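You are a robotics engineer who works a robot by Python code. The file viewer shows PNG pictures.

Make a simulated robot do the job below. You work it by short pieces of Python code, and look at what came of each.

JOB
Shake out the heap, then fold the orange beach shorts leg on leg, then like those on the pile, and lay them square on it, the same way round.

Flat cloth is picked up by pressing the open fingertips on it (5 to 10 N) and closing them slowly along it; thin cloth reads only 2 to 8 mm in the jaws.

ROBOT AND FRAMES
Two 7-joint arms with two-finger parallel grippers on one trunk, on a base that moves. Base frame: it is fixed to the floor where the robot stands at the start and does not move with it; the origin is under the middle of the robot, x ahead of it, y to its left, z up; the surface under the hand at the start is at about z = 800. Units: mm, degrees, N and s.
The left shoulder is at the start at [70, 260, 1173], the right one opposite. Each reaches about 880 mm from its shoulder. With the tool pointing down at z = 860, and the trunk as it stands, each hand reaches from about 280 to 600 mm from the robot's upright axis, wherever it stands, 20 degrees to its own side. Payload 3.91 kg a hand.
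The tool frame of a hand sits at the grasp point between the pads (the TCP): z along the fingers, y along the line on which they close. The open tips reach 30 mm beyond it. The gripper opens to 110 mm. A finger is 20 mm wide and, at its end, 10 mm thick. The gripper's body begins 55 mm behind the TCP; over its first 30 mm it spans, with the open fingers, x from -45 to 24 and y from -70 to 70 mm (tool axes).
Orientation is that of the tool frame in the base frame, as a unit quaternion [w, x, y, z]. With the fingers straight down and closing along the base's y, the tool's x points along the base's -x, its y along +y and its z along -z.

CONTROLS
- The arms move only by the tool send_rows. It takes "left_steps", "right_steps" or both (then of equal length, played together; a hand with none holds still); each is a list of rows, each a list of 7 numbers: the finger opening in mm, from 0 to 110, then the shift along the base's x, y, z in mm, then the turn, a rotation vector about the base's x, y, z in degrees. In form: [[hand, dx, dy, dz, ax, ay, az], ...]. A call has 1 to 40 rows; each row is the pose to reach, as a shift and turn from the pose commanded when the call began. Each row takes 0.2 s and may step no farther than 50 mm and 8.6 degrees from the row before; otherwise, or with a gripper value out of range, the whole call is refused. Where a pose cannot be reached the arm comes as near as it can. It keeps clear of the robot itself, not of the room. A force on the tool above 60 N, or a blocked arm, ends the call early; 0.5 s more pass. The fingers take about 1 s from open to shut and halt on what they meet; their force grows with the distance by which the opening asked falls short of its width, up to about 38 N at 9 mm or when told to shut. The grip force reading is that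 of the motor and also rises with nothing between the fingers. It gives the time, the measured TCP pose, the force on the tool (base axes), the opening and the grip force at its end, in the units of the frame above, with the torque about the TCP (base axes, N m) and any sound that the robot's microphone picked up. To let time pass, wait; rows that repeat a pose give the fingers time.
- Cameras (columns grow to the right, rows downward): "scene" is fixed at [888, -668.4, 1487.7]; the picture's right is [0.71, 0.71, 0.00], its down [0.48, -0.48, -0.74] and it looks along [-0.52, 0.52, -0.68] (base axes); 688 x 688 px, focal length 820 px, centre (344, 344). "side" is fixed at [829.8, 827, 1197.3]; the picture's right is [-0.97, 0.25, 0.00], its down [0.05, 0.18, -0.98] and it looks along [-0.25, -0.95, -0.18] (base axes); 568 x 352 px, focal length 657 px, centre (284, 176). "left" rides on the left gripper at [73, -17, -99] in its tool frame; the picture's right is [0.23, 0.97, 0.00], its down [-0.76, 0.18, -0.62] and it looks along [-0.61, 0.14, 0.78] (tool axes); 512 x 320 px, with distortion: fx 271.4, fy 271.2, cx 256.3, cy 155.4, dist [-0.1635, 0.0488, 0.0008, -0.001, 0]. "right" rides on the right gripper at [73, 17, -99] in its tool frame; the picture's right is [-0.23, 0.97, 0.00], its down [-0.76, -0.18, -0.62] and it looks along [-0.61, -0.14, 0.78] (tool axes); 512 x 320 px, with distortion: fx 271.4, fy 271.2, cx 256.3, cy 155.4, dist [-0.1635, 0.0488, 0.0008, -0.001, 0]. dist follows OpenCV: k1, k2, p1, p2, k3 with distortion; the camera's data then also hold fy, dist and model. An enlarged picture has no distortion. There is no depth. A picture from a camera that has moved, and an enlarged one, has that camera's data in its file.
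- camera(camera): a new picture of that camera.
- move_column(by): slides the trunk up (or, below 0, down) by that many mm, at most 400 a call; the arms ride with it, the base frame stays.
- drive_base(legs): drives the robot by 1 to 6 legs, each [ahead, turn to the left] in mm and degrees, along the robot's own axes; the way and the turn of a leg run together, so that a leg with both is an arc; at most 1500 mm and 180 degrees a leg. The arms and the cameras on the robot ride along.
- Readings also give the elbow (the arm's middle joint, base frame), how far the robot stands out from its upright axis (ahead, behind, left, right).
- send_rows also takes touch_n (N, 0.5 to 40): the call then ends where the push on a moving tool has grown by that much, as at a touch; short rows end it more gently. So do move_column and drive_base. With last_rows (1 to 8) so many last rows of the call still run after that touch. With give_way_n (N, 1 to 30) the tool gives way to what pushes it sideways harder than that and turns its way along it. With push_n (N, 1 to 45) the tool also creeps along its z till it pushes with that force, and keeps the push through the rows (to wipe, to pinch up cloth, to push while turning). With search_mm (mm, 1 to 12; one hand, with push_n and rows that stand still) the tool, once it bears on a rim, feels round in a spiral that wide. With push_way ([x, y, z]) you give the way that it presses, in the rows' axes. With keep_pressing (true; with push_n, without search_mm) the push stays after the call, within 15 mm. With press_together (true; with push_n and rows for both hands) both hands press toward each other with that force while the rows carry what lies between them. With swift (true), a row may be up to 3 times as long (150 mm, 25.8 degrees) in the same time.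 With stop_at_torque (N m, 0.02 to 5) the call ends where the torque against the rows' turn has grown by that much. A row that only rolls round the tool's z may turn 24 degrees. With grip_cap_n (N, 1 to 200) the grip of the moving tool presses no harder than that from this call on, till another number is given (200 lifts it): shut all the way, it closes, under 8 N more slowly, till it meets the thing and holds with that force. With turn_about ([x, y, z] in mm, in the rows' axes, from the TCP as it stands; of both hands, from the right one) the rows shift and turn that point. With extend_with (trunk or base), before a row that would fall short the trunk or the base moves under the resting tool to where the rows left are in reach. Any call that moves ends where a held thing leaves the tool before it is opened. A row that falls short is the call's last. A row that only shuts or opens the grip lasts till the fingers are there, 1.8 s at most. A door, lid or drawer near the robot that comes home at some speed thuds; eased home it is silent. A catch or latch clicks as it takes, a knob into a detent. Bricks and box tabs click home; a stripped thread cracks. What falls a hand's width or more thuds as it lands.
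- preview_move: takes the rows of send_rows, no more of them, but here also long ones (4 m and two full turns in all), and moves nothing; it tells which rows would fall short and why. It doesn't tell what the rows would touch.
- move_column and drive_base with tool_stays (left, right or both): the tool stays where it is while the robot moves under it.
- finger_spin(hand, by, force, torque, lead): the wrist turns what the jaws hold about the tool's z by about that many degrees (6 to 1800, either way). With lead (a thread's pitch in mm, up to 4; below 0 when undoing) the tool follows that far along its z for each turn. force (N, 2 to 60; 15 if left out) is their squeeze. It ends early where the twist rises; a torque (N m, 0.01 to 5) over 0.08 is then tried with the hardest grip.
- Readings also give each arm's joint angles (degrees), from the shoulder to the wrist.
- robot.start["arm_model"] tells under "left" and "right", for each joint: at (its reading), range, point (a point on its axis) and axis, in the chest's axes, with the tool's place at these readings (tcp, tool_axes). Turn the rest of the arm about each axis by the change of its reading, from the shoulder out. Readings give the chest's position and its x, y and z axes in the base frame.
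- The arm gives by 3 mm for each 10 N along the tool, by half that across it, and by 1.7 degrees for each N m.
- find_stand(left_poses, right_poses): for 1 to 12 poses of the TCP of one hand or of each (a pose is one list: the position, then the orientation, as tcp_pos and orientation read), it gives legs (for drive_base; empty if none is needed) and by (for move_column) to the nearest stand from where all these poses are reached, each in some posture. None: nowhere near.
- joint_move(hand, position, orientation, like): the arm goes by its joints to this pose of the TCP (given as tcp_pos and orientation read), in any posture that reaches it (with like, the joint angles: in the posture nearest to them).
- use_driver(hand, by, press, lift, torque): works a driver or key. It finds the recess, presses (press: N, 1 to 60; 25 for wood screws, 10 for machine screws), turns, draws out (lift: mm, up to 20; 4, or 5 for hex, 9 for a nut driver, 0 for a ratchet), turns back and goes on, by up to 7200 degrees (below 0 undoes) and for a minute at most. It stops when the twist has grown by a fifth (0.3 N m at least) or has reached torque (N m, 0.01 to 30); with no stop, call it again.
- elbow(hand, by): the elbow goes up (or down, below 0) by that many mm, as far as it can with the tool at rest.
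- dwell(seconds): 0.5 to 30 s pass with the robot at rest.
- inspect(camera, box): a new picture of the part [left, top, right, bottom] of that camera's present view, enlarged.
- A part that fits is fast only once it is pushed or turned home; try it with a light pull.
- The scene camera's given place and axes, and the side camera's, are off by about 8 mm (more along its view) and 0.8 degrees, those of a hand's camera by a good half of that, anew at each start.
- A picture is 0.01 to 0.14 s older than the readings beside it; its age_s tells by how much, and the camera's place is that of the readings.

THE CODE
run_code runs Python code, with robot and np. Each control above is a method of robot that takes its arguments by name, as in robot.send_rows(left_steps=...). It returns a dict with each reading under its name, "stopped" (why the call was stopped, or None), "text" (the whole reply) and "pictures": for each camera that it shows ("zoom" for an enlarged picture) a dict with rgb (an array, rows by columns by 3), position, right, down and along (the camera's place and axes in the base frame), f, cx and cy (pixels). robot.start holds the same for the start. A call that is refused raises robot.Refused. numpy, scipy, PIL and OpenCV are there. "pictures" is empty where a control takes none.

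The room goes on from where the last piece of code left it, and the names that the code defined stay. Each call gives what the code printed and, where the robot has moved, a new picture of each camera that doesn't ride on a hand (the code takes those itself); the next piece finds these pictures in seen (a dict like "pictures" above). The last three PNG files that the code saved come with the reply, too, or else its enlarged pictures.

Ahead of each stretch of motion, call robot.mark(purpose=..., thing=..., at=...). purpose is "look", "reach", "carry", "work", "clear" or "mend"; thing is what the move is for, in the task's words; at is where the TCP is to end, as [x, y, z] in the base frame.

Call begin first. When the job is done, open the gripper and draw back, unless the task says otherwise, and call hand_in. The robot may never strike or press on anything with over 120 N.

Request:
begin()

```text
The code runs in /workdir/runs/start0.
time: 0.0
left_tcp_pos: [456.9, 5.8, 1142.9]
left_orientation: [-0.001, 0.0, 1.0, 0.0]
left_contact_force: [0.0, 0.0, 0.0]
left_ft_torque: [0.0, 0.0, 0.0]
left_width: 110.2
left_finger_force: 0.1
left_joint angles: [150.2, -6.5, -133.8, 99.8, -27.7, 51.3, -158.2]
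left_elbow: [274.0, 195.0, 1486.0]
right_tcp_pos: [430.1, -464.9, 1125.7]
right_orientation: [0.001, 0.0, 1.0, 0.003]
right_contact_force: [0.0, 0.0, 0.0]
right_ft_torque: [0.0, 0.0, 0.0]
right_width: 110.2
right_finger_force: 0.0
right_joint angles: [-17.8, 136.8, 17.2, 109.4, -65.3, 38.6, 133.0]
right_elbow: [184.0, -513.0, 1432.0]
trunk travel left (down, up): [-683.0, 257.0]
robot x, y, heading: [-0.1, -0.8, -0.2]
stands out: [510.0, 280.0, 320.0, 590.0]
chest position: [0.2, -0.2, 1172.7]
chest axes: [[1.0, 0.0, -0.0001], [0.0, 1.0, 0.0002], [0.0001, -0.0002, 1.0]]
at 0 s; pictures: scene, side
```

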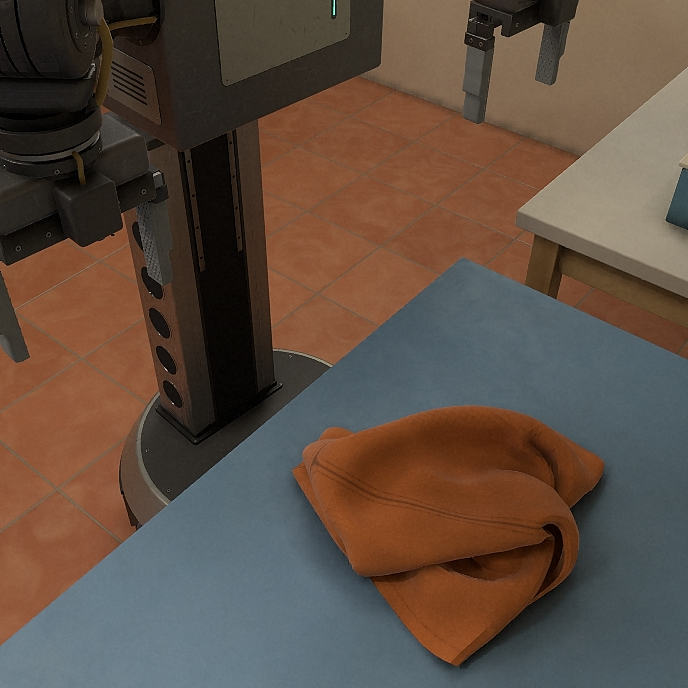

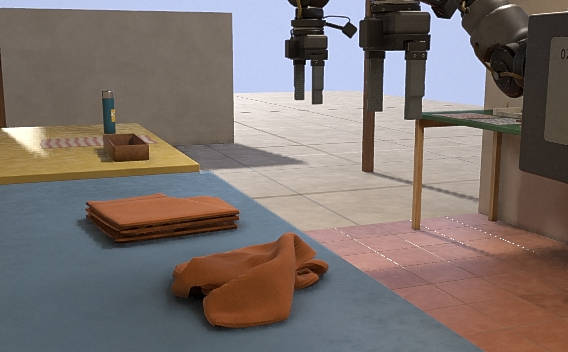

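```python
from PIL import Image
import cv2, json
print(robot.start.keys())
for k,v in robot.start['pictures'].items():
    print(k, {a:b for a,b in v.items() if a!='rgb'})
def save(p,name,s=1):
    im=Image.fromarray(np.array(p['rgb'],dtype=np.uint8))
    if s!=1: im=im.resize((int(im.width*s),int(im.height*s)),Image.LANCZOS)
    im.save(name)
L0=robot.camera(camera='left'); R0=robot.camera(camera='right')
print(L0['text'])
for r in (L0,R0):
    for k,v in r['pictures'].items():
        print(k, {a:b for a,b in v.items() if a!='rgb'})
save(L0['pictures']['left'],'l0.png',2); save(R0['pictures']['right'],'r0.png',2)
z=robot.inspect(camera='side',box=[60,170,260,270]); save(z['pictures']['zoom'],'z0.png')
print({a:b for a,b in z['pictures']['zoom'].items() if a!='rgb'}, z['pictures']['zoom']['rgb'].shape)
```

```text
dict_keys(['stopped', 'text', 'time', 'left_tcp_pos', 'left_orientation', 'left_contact_force', 'left_ft_torque', 'left_width', 'left_finger_force', 'left_joint angles', 'left_elbow', 'right_tcp_pos', 'right_orientation', 'right_contact_force', 'right_ft_torque', 'right_width', 'right_finger_force', 'right_joint angles', 'right_elbow', 'trunk travel left (down, up)', 'robot x, y, heading', 'stands out', 'chest position', 'chest axes', 'pictures', 'arm_model'])
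scene {'position': array([ 888. , -668.4, 1487.7]), 'right': array([0.7064, 0.7078, 0.    ]), 'down': array([ 0.4783, -0.4774, -0.7371]), 'along': array([-0.5217,  0.5207, -0.6757]), 'f': 819.9, 'cx': 344.0, 'cy': 344.0, 'age_s': 0.08}
right {'position': array([ 356. , -447.6, 1224.1]), 'right': array([0.2278, 0.9737, 0.0048]), 'down': array([ 0.76  , -0.1809,  0.6242]), 'along': array([ 0.6086, -0.1385, -0.7812]), 'f': 271.4, 'cx': 256.3, 'cy': 155.4, 'fy': 271.2, 'dist': array([-0.1635,  0.0488,  0.0008, -0.001 ,  0.    ]), 'model': 'radial', 'age_s': 0.072}
left {'position': array([ 382.6,  -12.4, 1242.8]), 'right': array([-2.271e-01,  9.739e-01,  9.000e-04]), 'down': array([0.7622, 0.1772, 0.6226]), 'along': array([ 0.6062,  0.1421, -0.7825]), 'f': 271.4, 'cx': 256.3, 'cy': 155.4, 'fy': 271.2, 'dist': array([-0.1635,  0.0488,  0.0008, -0.001 ,  0.    ]), 'model': 'radial', 'age_s': 0.077}
side {'position': array([ 829.8,  827. , 1197.3]), 'right': array([-0.9677,  0.2522,  0.    ]), 'down': array([ 0.0465,  0.1785, -0.9828]), 'along': array([-0.2479, -0.9511, -0.1845]), 'f': 656.8, 'cx': 284.0, 'cy': 176.0, 'age_s': 0.067}
taken
left {'position': array([ 382.6,  -12.4, 1242.8]), 'right': array([-2.271e-01,  9.739e-01,  9.000e-04]), 'down': array([0.7622, 0.1772, 0.6226]), 'along': array([ 0.6062,  0.1421, -0.7825]), 'f': 271.4, 'cx': 256.3, 'cy': 155.4, 'fy': 271.2, 'dist': array([-0.1635,  0.0488,  0.0008, -0.001 ,  0.    ]), 'model': 'radial', 'age_s': 0.077}
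right {'position': array([ 356. , -447.6, 1224.1]), 'right': array([0.2278, 0.9737, 0.0048]), 'down': array([ 0.76  , -0.1809,  0.6242]), 'along': array([ 0.6086, -0.1385, -0.7812]), 'f': 271.4, 'cx': 256.3, 'cy': 155.4, 'fy': 271.2, 'dist': array([-0.1635,  0.0488,  0.0008, -0.001 ,  0.    ]), 'model': 'radial', 'age_s': 0.072}
{'position': array([ 829.8,  827. , 1197.3]), 'right': array([-0.9677,  0.2522,  0.    ]), 'down': array([ 0.0465,  0.1785, -0.9828]), 'along': array([-0.2479, -0.9511, -0.1845]), 'f': 1865.4, 'cx': 636.2, 'cy': 51.0, 'age_s': 0.067} (352, 568, 3)
at 0 s; pictures: l0.png, r0.png, z0.png
```

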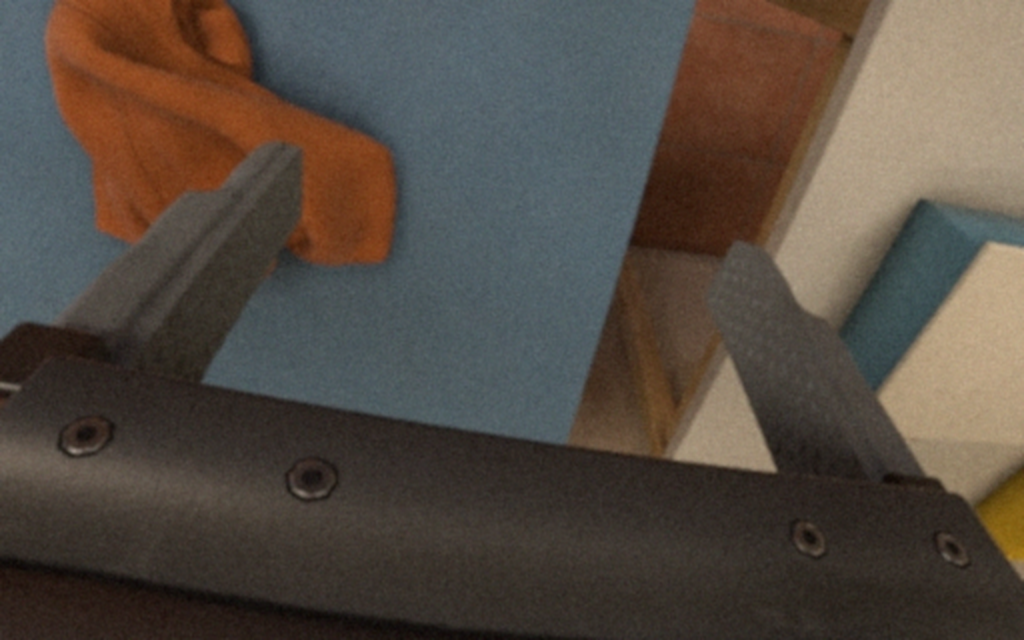

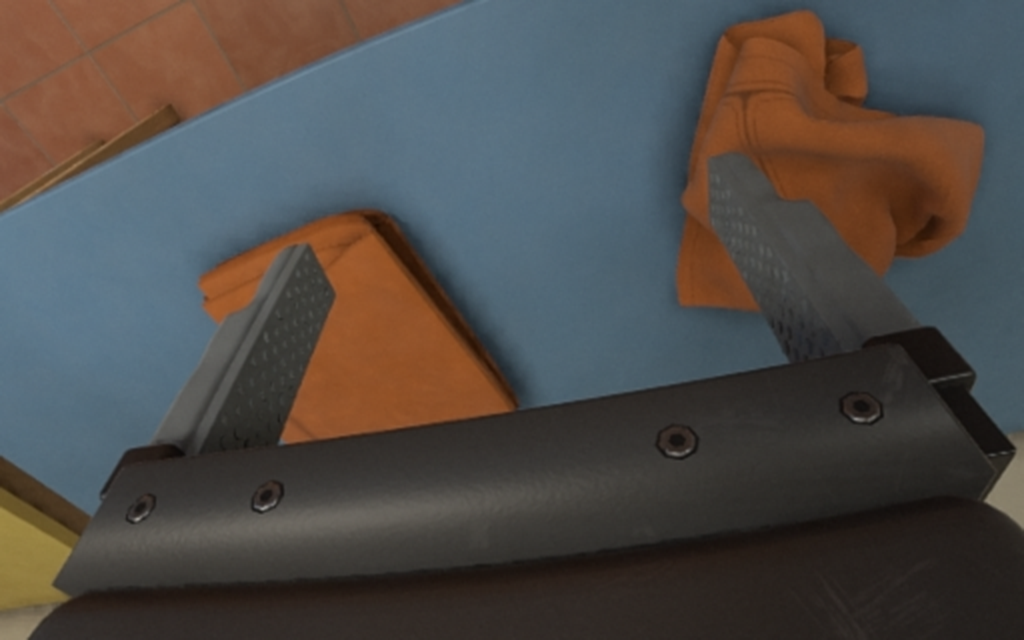

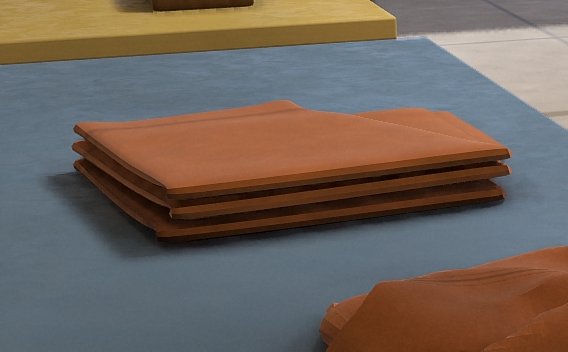

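```python
def proj(p,P):
    P=np.asarray(P,float); d=P-np.array(p['position'])
    x=d@np.array(p['right']); y=d@np.array(p['down']); z=d@np.array(p['along'])
    z=np.where(z<1,np.nan,z)
    x=x/z; y=y/z
    if 'dist' in p and p['dist'] is not None:
        k1,k2,p1,p2,k3=p['dist']; r2=x*x+y*y
        rad=1+k1*r2+k2*r2**2+k3*r2**3
        xx=x*rad+2*p1*x*y+p2*(r2+2*x*x); yy=y*rad+p1*(r2+2*y*y)+2*p2*x*y
        x=np.where(r2<2.2,xx,np.nan); y=yy
    return np.stack([p['cx']+p['f']*x, p['cy']+p.get('fy',p['f'])*y],-1)
def ray(p,u,v):
    x=(u-p['cx'])/p['f']; y=(v-p['cy'])/p.get('fy',p['f'])
    if 'dist' in p and p['dist'] is not None:
        K=np.array([[p['f'],0,p['cx']],[0,p.get('fy',p['f']),p['cy']],[0,0,1]])
        x,y=cv2.undistortPointsIter(np.array([[[u,v]]],float),K,np.array(p['dist']),None,None,(3,100,1e-9))[0,0]
    d=np.array(p['along'])+x*np.array(p['right'])+y*np.array(p['down'])
    return np.array(p['position'],float), d/np.linalg.norm(d)
def onz(p,u,v,z=800):
    o,d=ray(p,u,v); return o+d*(z-o[2])/d[2]
def tri(*obs):
    A=np.zeros((3,3)); b=np.zeros(3); rs=[]
    for p,u,v in obs:
        o,d=ray(p,u,v); M=np.eye(3)-np.outer(d,d); A+=M; b+=M@o; rs.append((o,M))
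    X=np.linalg.solve(A,b)
    return X.round(1),[round(float(np.linalg.norm(M@(X-o))),1) for o,M in rs]
from PIL import ImageDraw
def ortho(p,z=800,xr=(200,1000),yr=(-1000,400),s=0.8,grid=100,name=None,gain=1.0):
    # picture up = +x, left = +y
    W=int((yr[1]-yr[0])*s); H=int((xr[1]-xr[0])*s)
    Y=yr[1]-np.arange(W)/s; X=xr[1]-np.arange(H)/s
    YY,XX=np.meshgrid(Y,X)
    uv=proj(p,np.stack([XX,YY,np.full_like(XX,z)],-1))
    uv=np.nan_to_num(uv,nan=-10).astype(np.float32)
    im=cv2.remap(np.array(p['rgb'],dtype=np.uint8),uv[...,0],uv[...,1],cv2.INTER_CUBIC)
    im=np.clip(im*gain,0,255).astype(np.uint8)
    I=Image.fromarray(im); D=ImageDraw.Draw(I,'RGBA')
    if grid:
        for x in range(int(np.ceil(xr[0]/grid)*grid),int(xr[1])+1,grid):
            D.line([(0,(xr[1]-x)*s),(W,(xr[1]-x)*s)],fill=(255,255,255,70)); D.text((2,(xr[1]-x)*s),str(x),fill=(255,255,0,255))
        for y in range(int(np.ceil(yr[0]/grid)*grid),int(yr[1])+1,grid):
            D.line([((yr[1]-y)*s,0),((yr[1]-y)*s,H)],fill=(255,255,255,70)); D.text(((yr[1]-y)*s+2,2),str(y),fill=(255,255,0,255))
    if name: I.save(name)
    return I
S0=robot.start['pictures']
ortho(S0['scene'],name='o1.png'); ortho(S0['side'],name='o2.png',xr=(200,1200),yr=(-1200,400),s=0.7); ortho(S0['right'],name='o3.png')
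```

```text
at 0 s; pictures: o1.png, o2.png, o3.png
```

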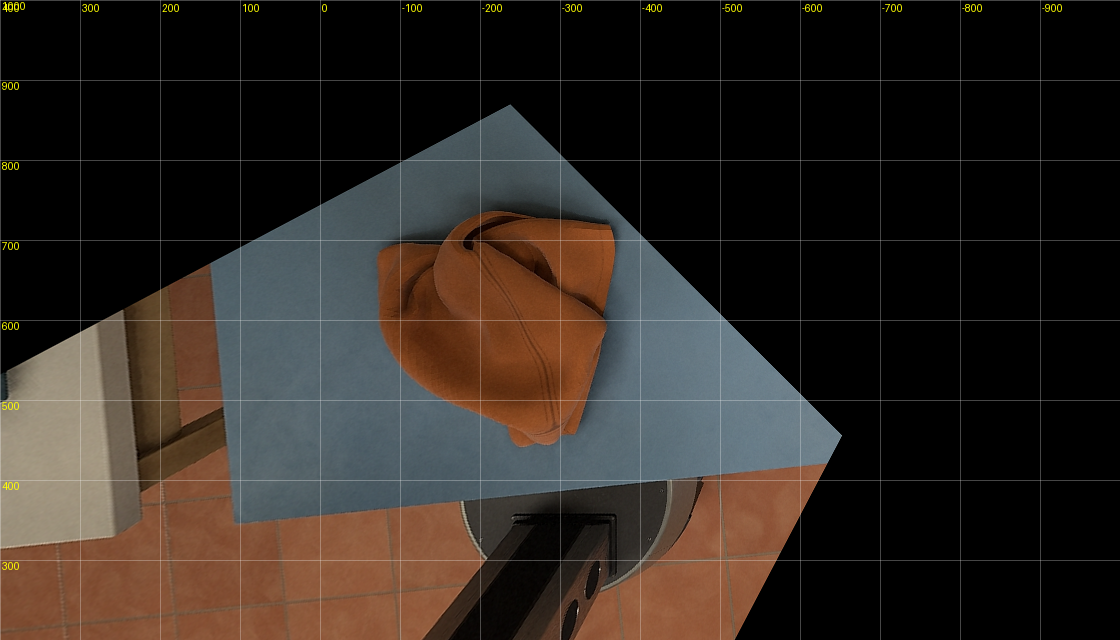

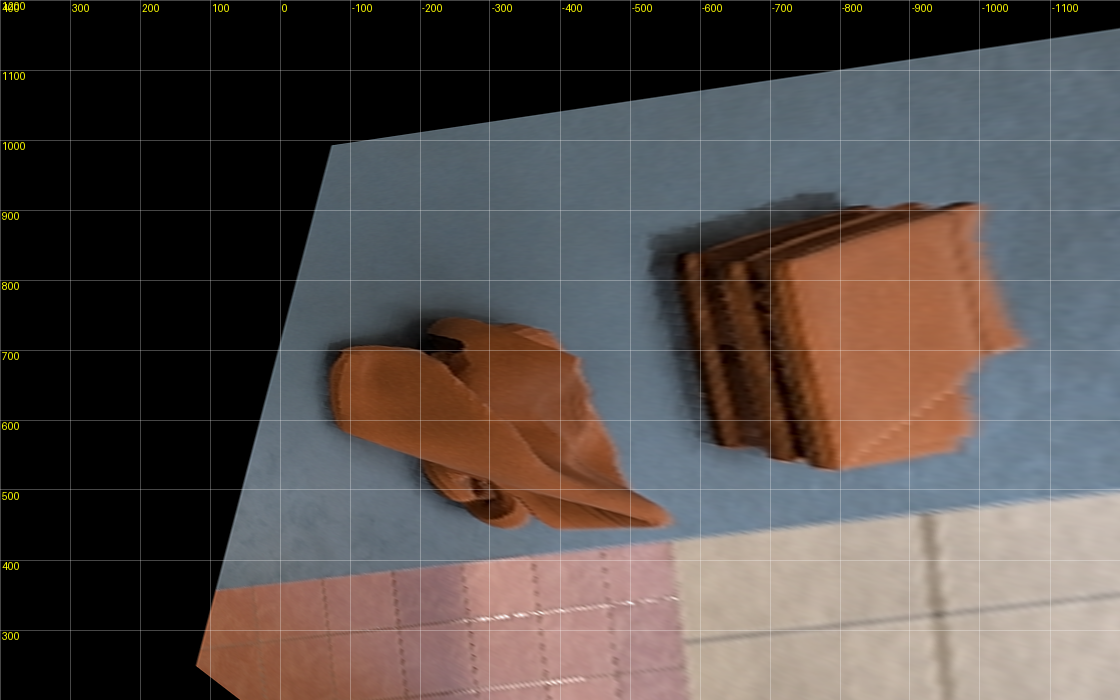

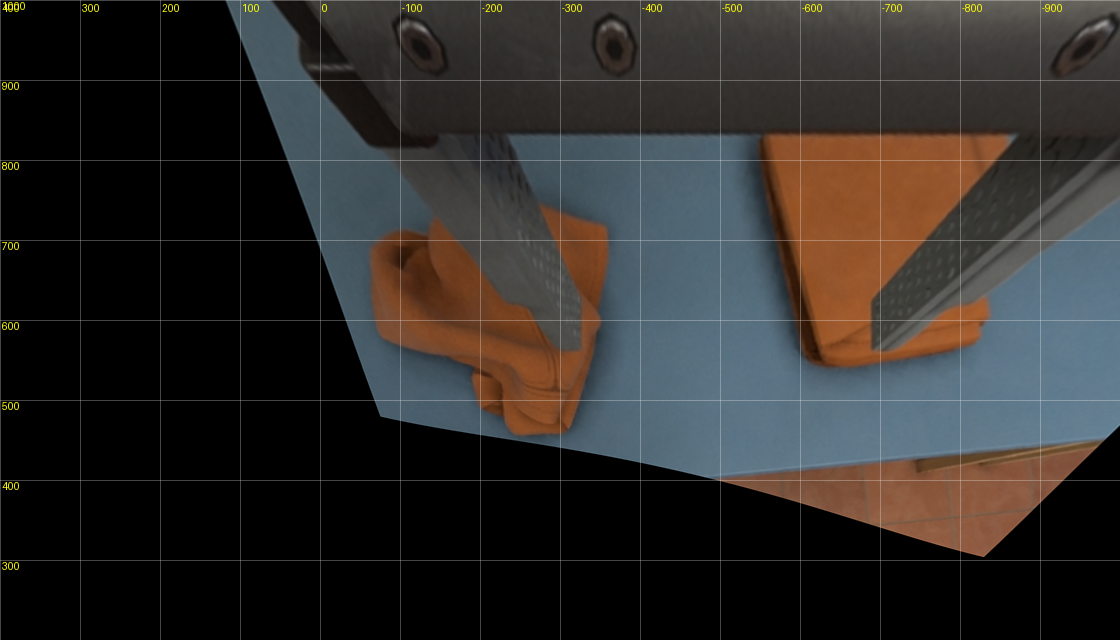

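```python
z1=robot.inspect(camera='side',box=[80,180,170,250]); save(z1['pictures']['zoom'],'z1.png',2)
z2=robot.inspect(camera='side',box=[160,180,250,250]); save(z2['pictures']['zoom'],'z2.png',2)
z3=robot.inspect(camera='right',box=[90,90,270,230]); save(z3['pictures']['zoom'],'z3.png',2)
```

```text
at 0 s; pictures: z1.png, z2.png, z3.png
```

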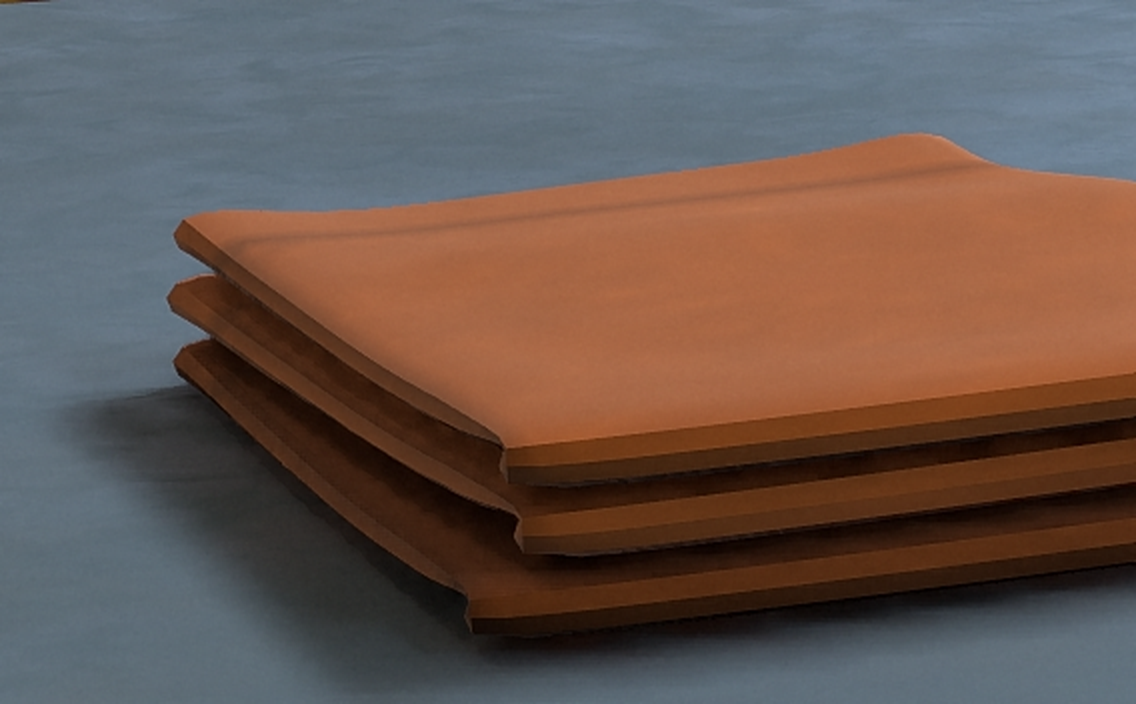

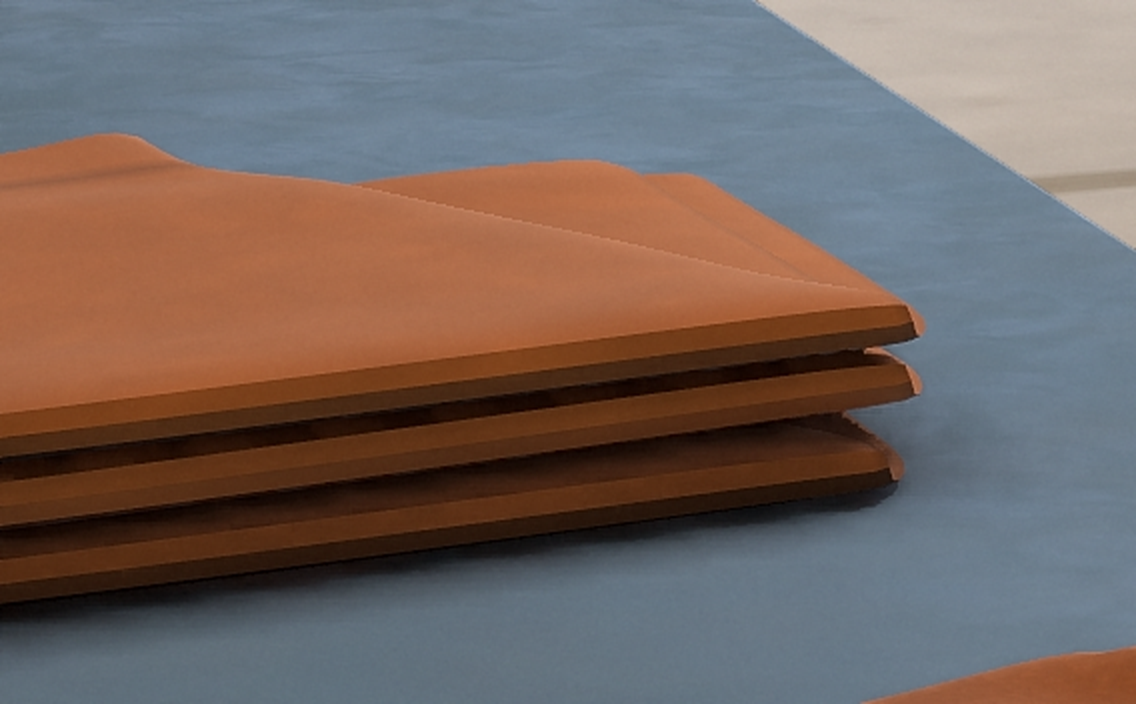

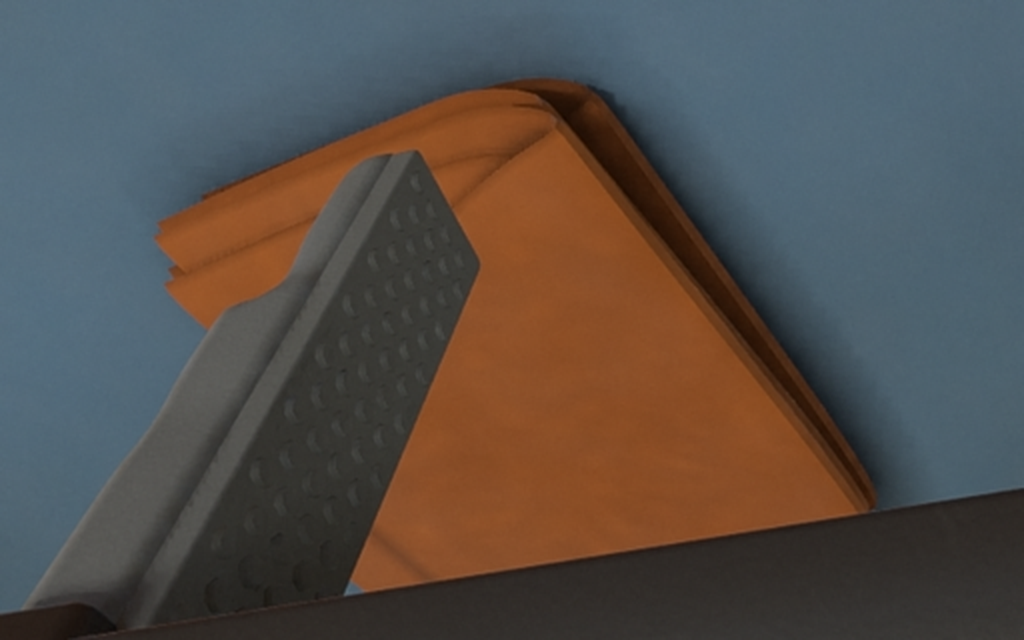

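```python
h1=robot.inspect(camera='scene',box=[280,370,620,688]); save(h1['pictures']['zoom'],'h1.png',1.6)
h2=robot.inspect(camera='side',box=[160,220,340,335]); save(h2['pictures']['zoom'],'h2.png',2)
h3=robot.inspect(camera='right',box=[320,0,505,165]); save(h3['pictures']['zoom'],'h3.png',2)
```

```text
at 0 s; pictures: h1.png, h2.png, h3.png
```

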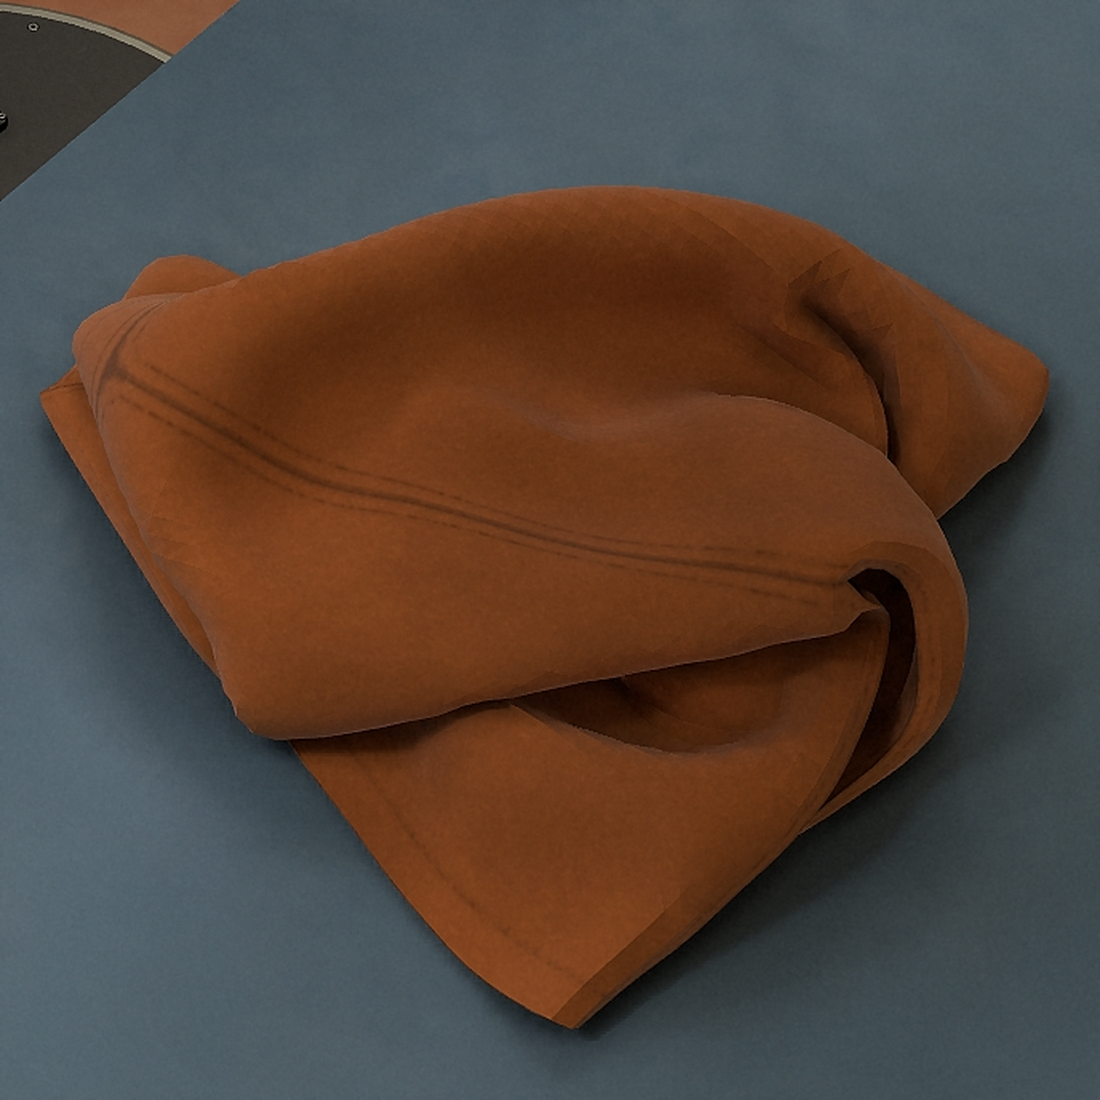

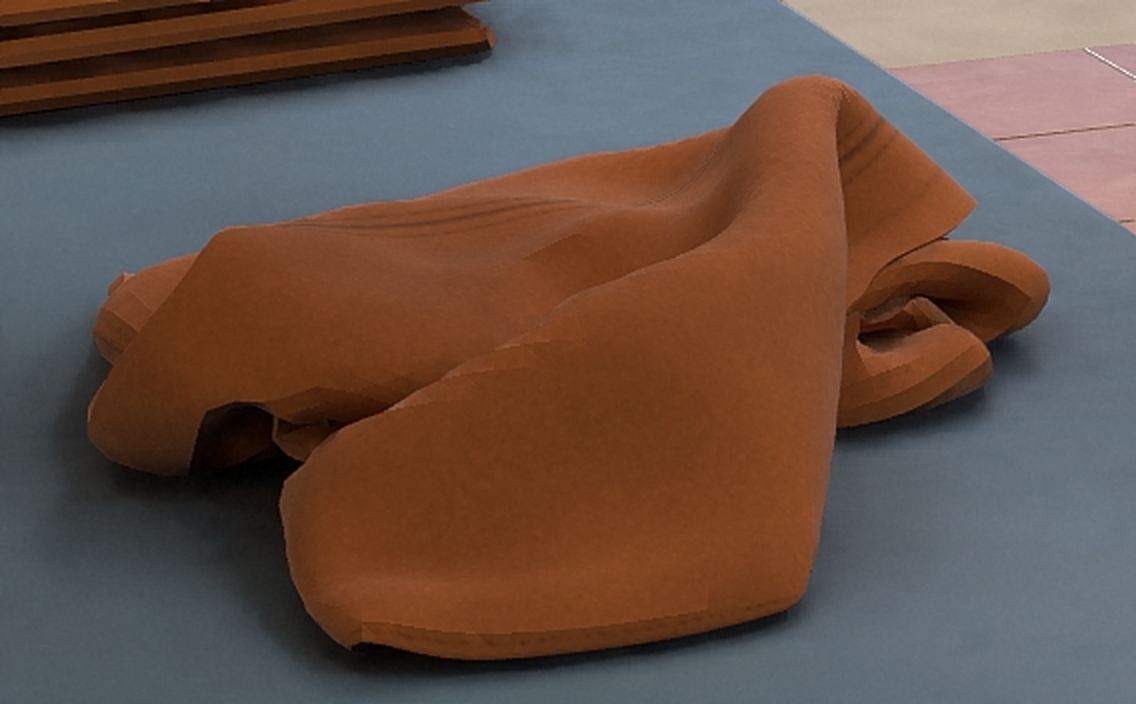

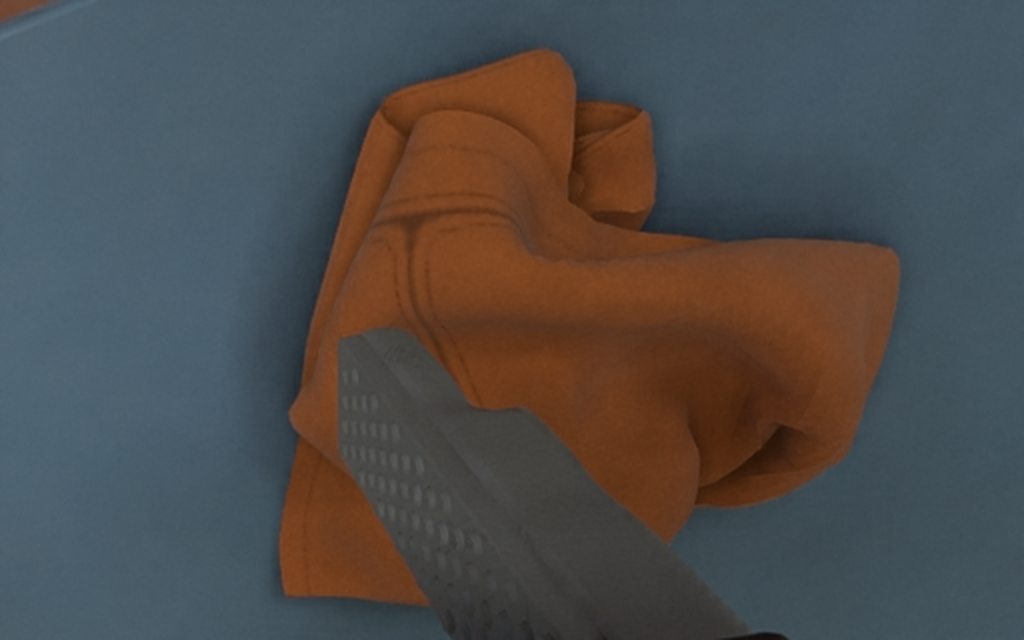

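```python
am=robot.start['arm_model']
for h in ('left','right'):
    print(h)
    for k,v in am[h].items():
        if k=='joints':
            for j in v: print('  ',j)
        else: print('  ',k,v)
Z1=z1['pictures']['zoom'];Z2=z2['pictures']['zoom'];Z3=z3['pictures']['zoom']
H1=h1['pictures']['zoom'];H2=h2['pictures']['zoom'];H3=h3['pictures']['zoom']
print('fold near corner top',tri((Z2,905/2,305/2),(Z3,555/2,125/2)))
print('fold far corner top',tri((Z1,505/2,450/2),(Z3,868/2,515/2)))
print('bottom near',tri((Z2,895/2,480/2),(Z3,590/2,88/2)))
print('waist c1',tri((Z2,690/2,175/2),(Z3,160/2,225/2)))
print('waist c2',tri((Z2,600/2,160/2),(Z3,170/2,275/2)))
for n,(p,u,v) in dict(hem_out=(Z1,185,222),hem_in=(Z1,925,135),ff=(Z1,505,450),fn=(Z2,905,305),c1=(Z2,690,175),c2=(Z2,600,160)).items():
    print(n,[onz(p,u/2,v/2,z).round(0) for z in (840,850,860)])
print('heap waist tip',tri((H2,975/2,205/2),(H3,432/2,113/2)))
print('heap seam/waist',tri((H1,115/1.6,372/1.6),(H3,410/2,222/2)))
print('hem corner',tri((H1,572/1.6,1025/1.6),(H3,285/2,597/2)))
print('hem corner2',tri((H1,42/1.6,395/1.6),(H3,383/2,105/2)))
print('left corner',tri((H1,1045/1.6,370/1.6),(H2,350/2,645/2)))
sc=S0['scene'];sd=S0['side']
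print('wall floor',onz(sc,383,82,0),onz(sc,575,155,0))
print('column foot',onz(sc,195,445,200),onz(sc,283,388,200),onz(sc,155,408,200))
print('side: green table legs',onz(sd,415,229,0),onz(sd,493,221,0),onz(sd,368,172,0),'wall',onz(sd,481,215,0),onz(sd,568,240,0))
print('table far right corner',onz(sd,211,171,800),onz(sd,0,186,800))
```

```text
left
   at [150.23, -6.48, -133.8, 99.8, -27.66, 51.26, -158.16]
   range [[-66.0, 170.0], [-23.0, 147.0], [-147.0, 147.0], [2.0, 144.0], [-84.0, 84.0], [-115.0, 115.0], [-172.0, 172.0]]
   point [[69.8, 188.0, 0.0], [69.8, 260.4, 0.0], [125.8, 247.6, 97.9], [273.9, 195.5, 313.6], [400.6, 28.7, 209.0], [456.7, 6.2, 160.4], [456.6, 6.2, 105.4]]
   axis [[0.0, -1.0, 0.0002], [-0.8681, 0.0001, 0.4964], [-0.4933, 0.1127, -0.8625], [0.6654, 0.6876, -0.2906], [-0.5814, 0.2331, -0.7795], [0.372, 0.9283, 0.0002], [0.0007, -0.0004, 1.0]]
   slides [False, False, False, False, False, False, False]
   tcp [456.5, 6.3, -29.6]
   tool_axes [[-1.0, -0.0001, 0.0007], [-0.0001, 1.0, 0.0004], [-0.0007, 0.0004, -1.0]]
right
   at [-17.78, 136.79, 17.22, 109.37, -65.27, 38.55, 133.05]
   range [[-66.0, 170.0], [-23.0, 147.0], [-147.0, 147.0], [2.0, 144.0], [-84.0, 84.0], [-115.0, 115.0], [-172.0, 172.0]]
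   point [[69.8, -187.6, 0.1], [69.8, -259.9, 0.1], [95.1, -337.6, 78.9], [184.1, -512.2, 259.8], [396.2, -430.1, 204.1], [429.3, -465.2, 143.4], [429.4, -465.0, 88.4]]
   axis [[0.0, -1.0, 0.0002], [-0.9523, 0.0001, 0.3052], [0.2224, -0.6845, 0.6942], [-0.0823, 0.6963, 0.713], [0.5321, -0.5742, 0.6222], [0.731, 0.6824, 0.0046], [0.0025, 0.004, -1.0]]
   slides [False, False, False, False, False, False, False]
   tcp [429.8, -464.4, -46.6]
   tool_axes [[-1.0, 0.0003, -0.0025], [0.0003, 1.0, 0.004], [0.0025, 0.004, -1.0]]
fold near corner top (array([ 555. , -614.5,  838.3]), [7.7, 7.7])
fold far corner top (array([ 820. , -551.8,  831.9]), [13.6, 13.6])
bottom near (array([ 559.8, -609.3,  799.7]), [6.5, 6.5])
waist c1 (array([ 572.1, -804.4,  825.8]), [11.7, 11.7])
waist c2 (array([ 594.4, -813. ,  829. ]), [11.2, 11.2])
hem_out [array([ 901., -803.,  840.]), array([ 899., -757.,  850.]), array([ 897., -712.,  860.])]
hem_in [array([ 720., -859.,  840.]), array([ 723., -812.,  850.]), array([ 726., -765.,  860.])]
ff [array([ 828., -563.,  840.]), array([ 828., -524.,  850.]), array([ 829., -485.,  860.])]
fn [array([ 559., -626.,  840.]), array([ 567., -585.,  850.]), array([ 575., -545.,  860.])]
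c1 [array([ 586., -775.,  840.]), array([ 593., -730.,  850.]), array([ 599., -686.,  860.])]
c2 [array([ 605., -798.,  840.]), array([ 611., -753.,  850.]), array([ 618., -707.,  860.])]
heap waist tip (array([ 468.7, -298.7,  827.6]), [4.8, 4.8])
heap seam/waist (array([ 496.6, -314.2,  845.8]), [3.6, 3.6])
hem corner (array([ 718.8, -358.7,  800.5]), [2.1, 2.1])
hem corner2 (array([ 461.4, -313.5,  804.1]), [5.0, 5.0])
left corner (array([693.6, -79.9, 804.3]), [6.1, 6.1])
wall floor [-1278.3240268   1720.93542674     0.        ] [-385.41240986 1773.41294444    0.        ]
column foot [-105.1229399  -108.52702365  200.        ] [-99.64053283 128.10418183 200.        ] [-248.60547721 -105.93618824  200.        ]
side: green table legs [-1154.26322412 -3195.95080335     0.        ] [-1797.63815624 -3255.12042104     0.        ] [-1664.84070722 -5343.00014042     0.        ] wall [-1809.700171   -3436.78603898     0.        ] [-1997.42513889 -2695.93694366     0.        ]
table far right corner [  514.01495287 -1373.61196892   800.        ] [ 1170.88525066 -1279.24194202   800.        ]
at 0 s; pictures: none, as the robot has not moved
```

```python
for z in (950,980,1000,1020,1050):
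    print(z,onz(sc,181,149,z).round(0),onz(sc,381,66,z).round(0))
print(tri((sc,381,66),(sd,568,181)), tri((sc,181,149),(sd,520,168)))
from scipy.spatial.transform import Rotation as Rot
def Rz(a): return Rot.from_euler('z',a,degrees=True).as_matrix()
def moved(p,x,y,h):
    q=dict(p); R=Rz(h)
    q['position']=R@np.array(p['position'])+[x,y,0]
    for k in ('right','down','along'): q[k]=R@np.array(p[k])
    return q
pile=np.array([[557,-615,840],[825,-555,840],[899,-790,840],[721,-840,840],[580,-808,835]])
im=Image.fromarray(np.array(S0['right']['rgb'],dtype=np.uint8)).resize((1024,640)); D=ImageDraw.Draw(im)
for (x,y,h),c in zip([(150,-200,0),(150,-230,3),(130,-230,2),(170,-250,-3)],['red','lime','yellow','cyan']):
    uv=proj(moved(S0['right'],x,y,h),pile)*2
    D.line([tuple(a) for a in uv]+[tuple(uv[0])],fill=c,width=2)
im.save('sim.png')
```

```text
950 [  54. -138.  950.] [ 65. 234. 950.]
980 [ 101. -168.  980.] [111. 184. 980.]
1000 [ 132. -187. 1000.] [ 141.  150. 1000.]
1020 [ 163. -207. 1020.] [ 172.  116. 1020.]
1050 [ 209. -237. 1050.] [ 218.   66. 1050.]
(array([ 220.7,   67.5, 1035.7]), [13.8, 13.8]) (array([ 129.1, -185.4,  996.3]), [1.7, 1.7])
at 0 s; pictures: sim.png
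```

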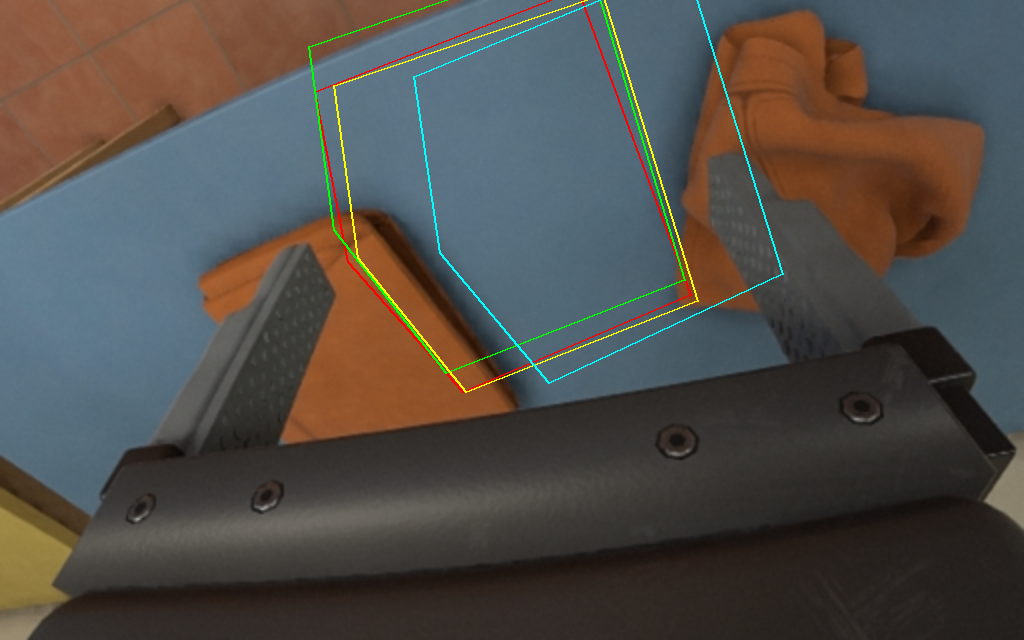

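```python
robot.mark(purpose='reach',thing='heap (orange beach shorts)',at=[587,-208,1143])
r=robot.drive_base(legs=[[0,-60],[264,0],[0,62]])
print(r['text'])
R1=robot.camera(camera='right')['pictures']['right']; L1=robot.camera(camera='left')['pictures']['left']
save(L1,'l1.png',2)
P1=robot.inspect(camera='right',box=[120,0,400,210])['pictures']['zoom']; save(P1,'p1.png',2)
ortho(R1,z=842,xr=(500,950),yr=(-950,-480),s=2,grid=50,name='o1.png',gain=1.3)
```

```text
time: 7.3
left_tcp_pos: [588.6, -202.9, 1142.8]
left_orientation: [-0.001, -0.02, 1.0, 0.001]
left_contact_force: [0.3, 0.3, 0.0]
left_ft_torque: [-0.05, 0.04, 0.01]
left_width: 110.2
left_finger_force: 0.0
left_joint angles: [150.2, -6.4, -133.8, 99.8, -27.7, 51.2, -158.2]
left_elbow: [398.0, -21.0, 1486.0]
right_tcp_pos: [581.0, -674.9, 1125.3]
right_orientation: [0.001, -0.02, 1.0, 0.003]
right_contact_force: [0.3, 0.0, -0.1]
right_ft_torque: [0.0, 0.04, -0.01]
right_width: 110.2
right_finger_force: 0.1
right_joint angles: [-17.8, 136.8, 17.2, 109.3, -65.3, 38.6, 133.0]
right_elbow: [338.0, -732.0, 1432.0]
trunk travel left (down, up): [-683.0, 257.0]
robot x, y, heading: [136.9, -226.1, 2.5]
stands out: [510.0, 280.0, 320.0, 600.0]
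chest position: [132.2, -228.0, 1172.7]
chest axes: [[0.9992, 0.0407, 0.0001], [-0.0407, 0.9992, 0.0008], [0.0, -0.0008, 1.0]]
at 7 s; pictures: scene, side, l1.png, p1.png, o1.png
```

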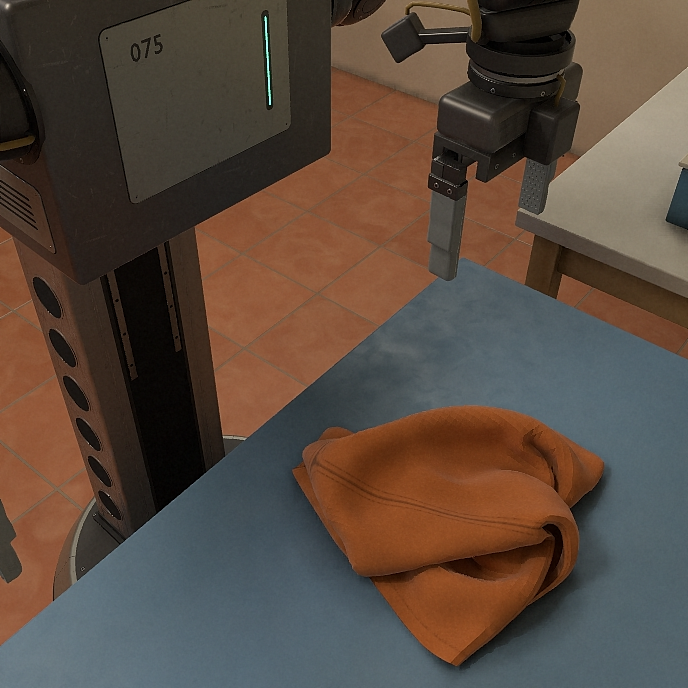

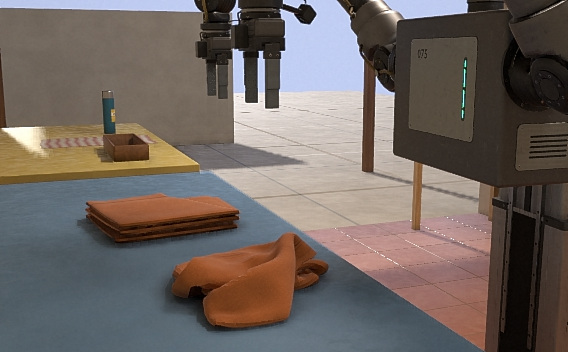

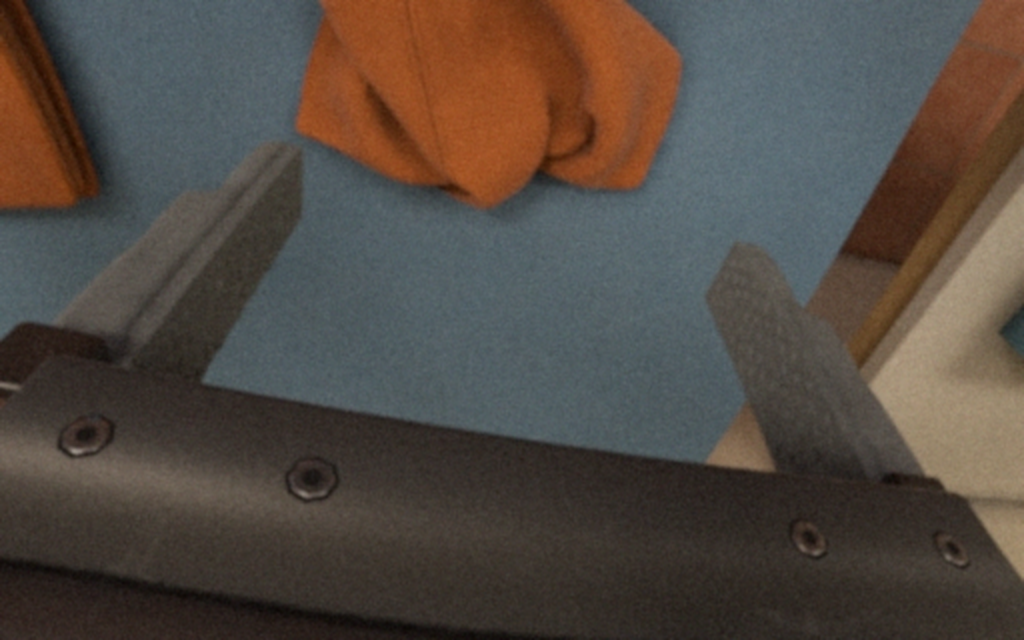

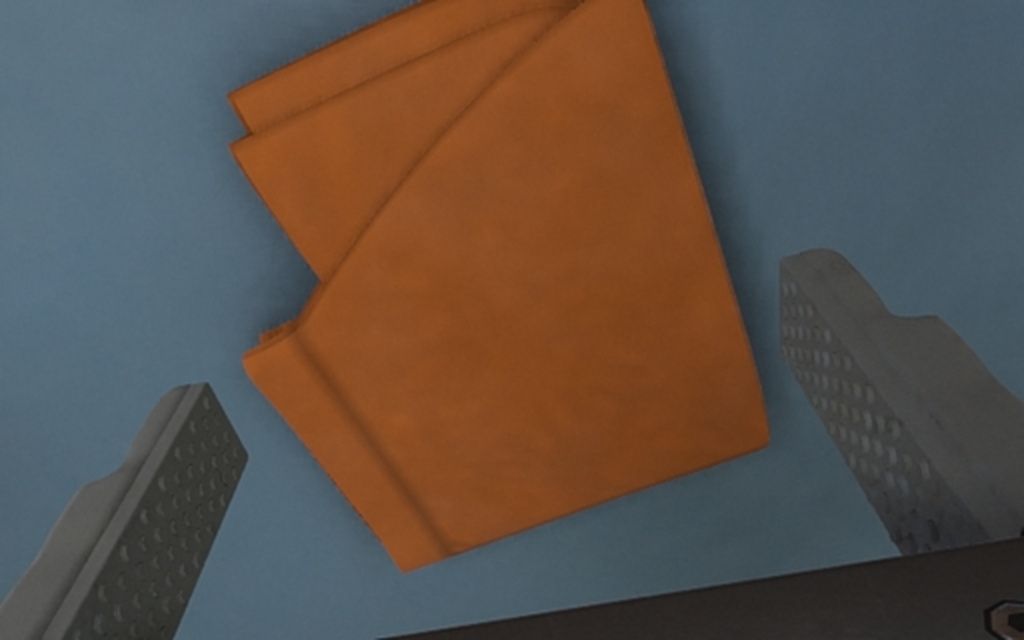

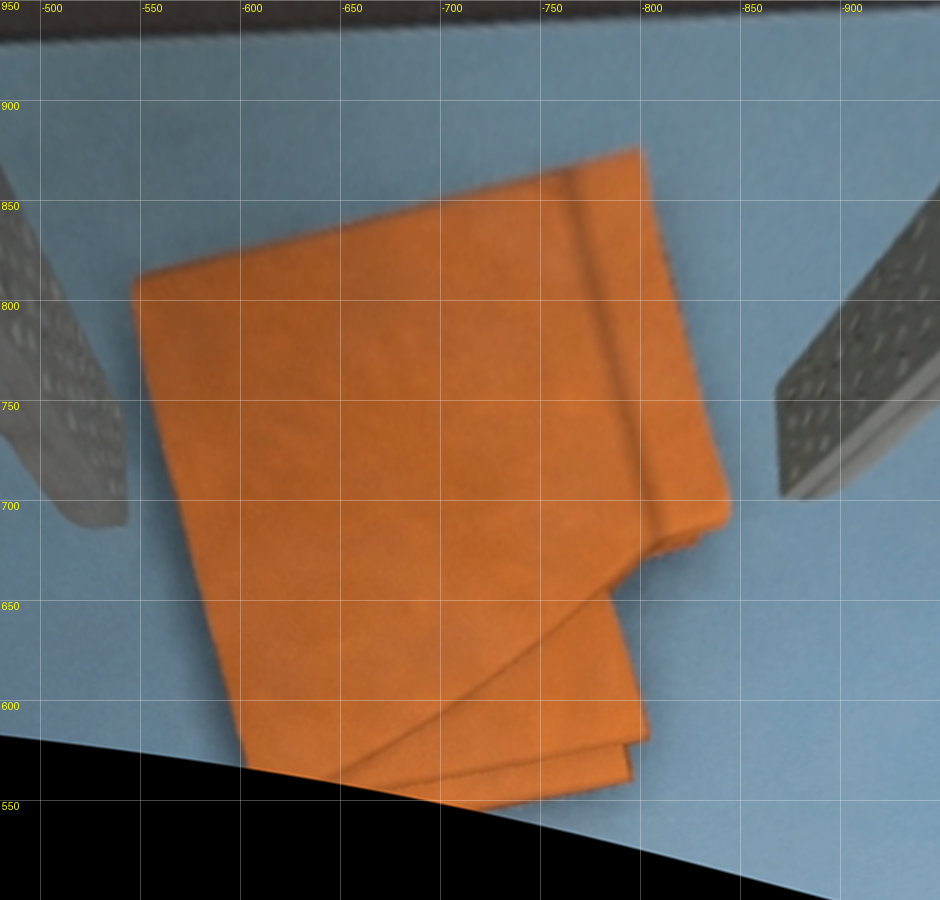

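```python
from scipy.spatial.transform import Slerp
from scipy.interpolate import PchipInterpolator
ST=dict(r)
def upd(res):
    global ST
    if 'left_tcp_pos' in res: ST={**ST,**res}
    return res
def q2R(q): return Rot.from_quat([q[1],q[2],q[3],q[0]])
def R2q(R):
    x,y,z,w=R.as_quat(); return [float(w),float(x),float(y),float(z)]
def pose(h): return np.array(ST[h+'_tcp_pos'],float), q2R(ST[h+'_orientation'])
DOWN=Rot.from_matrix(np.array([[-1,0,0],[0,1,0],[0,0,-1.]]))
def ori(yaw=0,tilt=0,tdir=None):
    # tool down, turned by yaw about z; tilt leans the fingers toward heading tdir (default: yaw)
    if tdir is None: tdir=yaw
    ax=np.array([np.sin(np.radians(tdir)),-np.cos(np.radians(tdir)),0])
    return Rot.from_rotvec(ax*np.radians(tilt))*Rot.from_euler('z',yaw,degrees=True)*DOWN
GR={'left':110.,'right':110.}
def mkrows(h,poses):
    p0,R0=pose(h); out=[]
    for g,p,R in poses:
        out.append([float(g)]+[float(a) for a in np.array(p)-p0]+[float(a) for a in (R*R0.inv()).as_rotvec(degrees=True)])
    return out
def curve(h,wps):
    # wps: list of (grip,pos,R); returns f(s in 0..len) and per-segment cost in rows
    p0,R0=pose(h); G=[GR[h]];P=[p0];Rs=[R0]
    for g,p,R in wps:
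        G.append(G[-1] if g is None else g);P.append(P[-1] if p is None else np.array(p,float));Rs.append(Rs[-1] if R is None else R)
    c=[max(np.linalg.norm(P[i+1]-P[i])/50,np.degrees((Rs[i+1]*Rs[i].inv()).magnitude())/8.6,0.05) for i in range(len(wps))]
    return G,P,Rs,np.array(c)
def plan(left=None,right=None,speed=0.85,ease=True,lim=1.0):
    cs={h:curve(h,w) for h,w in (('left',left),('right',right)) if w}
    m=len(next(iter(cs.values()))[3]); assert all(len(c[3])==m for c in cs.values())
    cost=np.max([c[3] for c in cs.values()],0); T=np.r_[0,np.cumsum(cost)]
    n=max(1,int(np.ceil(T[-1]/speed/lim)))
    while True:
        w=np.ones(n)
        if ease and n>=4: w[0]=w[-1]=0.5
        if ease and n>=8: w[0]=w[-1]=0.35; w[1]=w[-2]=0.75
        t=np.minimum(np.cumsum(w)/w.sum()*T[-1],T[-1]); res={}; ok=True
        for h,(G,P,Rs,_) in cs.items():
            pp=PchipInterpolator(T,np.array(P))(t); rr=Slerp(T,Rot.concatenate(Rs))(t); gg=np.interp(t,T,G)
            ps=[(gg[i],pp[i],rr[i]) for i in range(n)]; rows=np.array(mkrows(h,ps)); d=np.diff(np.vstack([np.zeros(7),rows]),axis=0)
            if np.linalg.norm(d[:,1:4],axis=1).max()>49*lim or np.linalg.norm(d[:,4:],axis=1).max()>8.4*lim: ok=False
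            res[h+'_steps']=rows.round(2).tolist()
        if ok: return res
        n+=1
def show(res,hs=('left','right')):
    print('t',res.get('time'),'stopped',res.get('stopped'))
    for h in hs:
        print(h,res[h+'_tcp_pos'],res[h+'_orientation'],'F',res[h+'_contact_force'],'w',res[h+'_width'],'gf',res[h+'_finger_force'],'q',res[h+'_joint angles'],'el',res[h+'_elbow'])
    print('base',res['robot x, y, heading'],'chest',res['chest position'])
    ex=[l for l in res['text'].split('\n') if not l.startswith(('left_','right_','time','trunk travel','robot x','stands','chest'))]
    if ex: print('\n'.join(ex))
def send(rows,**kw):
    res=upd(robot.send_rows(**rows,**kw))
    for h in ('left','right'):
        if h+'_steps' in rows: GR[h]=rows[h+'_steps'][-1][0]
    show(res); return res
def prev(rows):
    res=robot.preview_move(**rows); print(len(next(iter(rows.values()))),'rows:',res['text']); return res
def cam(c): return robot.camera(camera=c)['pictures'][c]
def zoom(c,box): return robot.inspect(camera=c,box=[int(b) for b in box])['pictures']['zoom']
for y in (-250,-270,-290,-310):
    o,d=ray(H2,820/2,78/2); print(y,(o+d*(y-o[1])/d[1]).round(0))
rows=plan(left=[(110,[570,-60,1150],ori(2)),(110,[540,40,1150],ori(2))],right=[(110,[520,-480,1085],ori(8)),(90,[470,-295,975],ori(15))])
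prev(rows)
```

```text
-250 [ 536. -250.  886.]
-270 [ 531. -270.  881.]
-290 [ 525. -290.  875.]
-310 [ 520. -310.  869.]
11 rows: left hand would fall short: row 7, 8, 9, 10, 11 (row 7: joint 3, 7 at its end (1 is at the shoulder); short by 24.0 mm and 0.0 degrees; another posture of the arm reaches the last pose; with extend_with the robot looks for a place from which the rows are in reach)
right hand would fall short: row 6, 7, 8, 9, 10, 11 (row 6: joint 2, 7 at its end (1 is at the shoulder); short by 42.0 mm and 1.0 degrees; another posture of the arm reaches the last pose; with extend_with the robot looks for a place from which the rows are in reach)
at 7 s; pictures: scene, side
```

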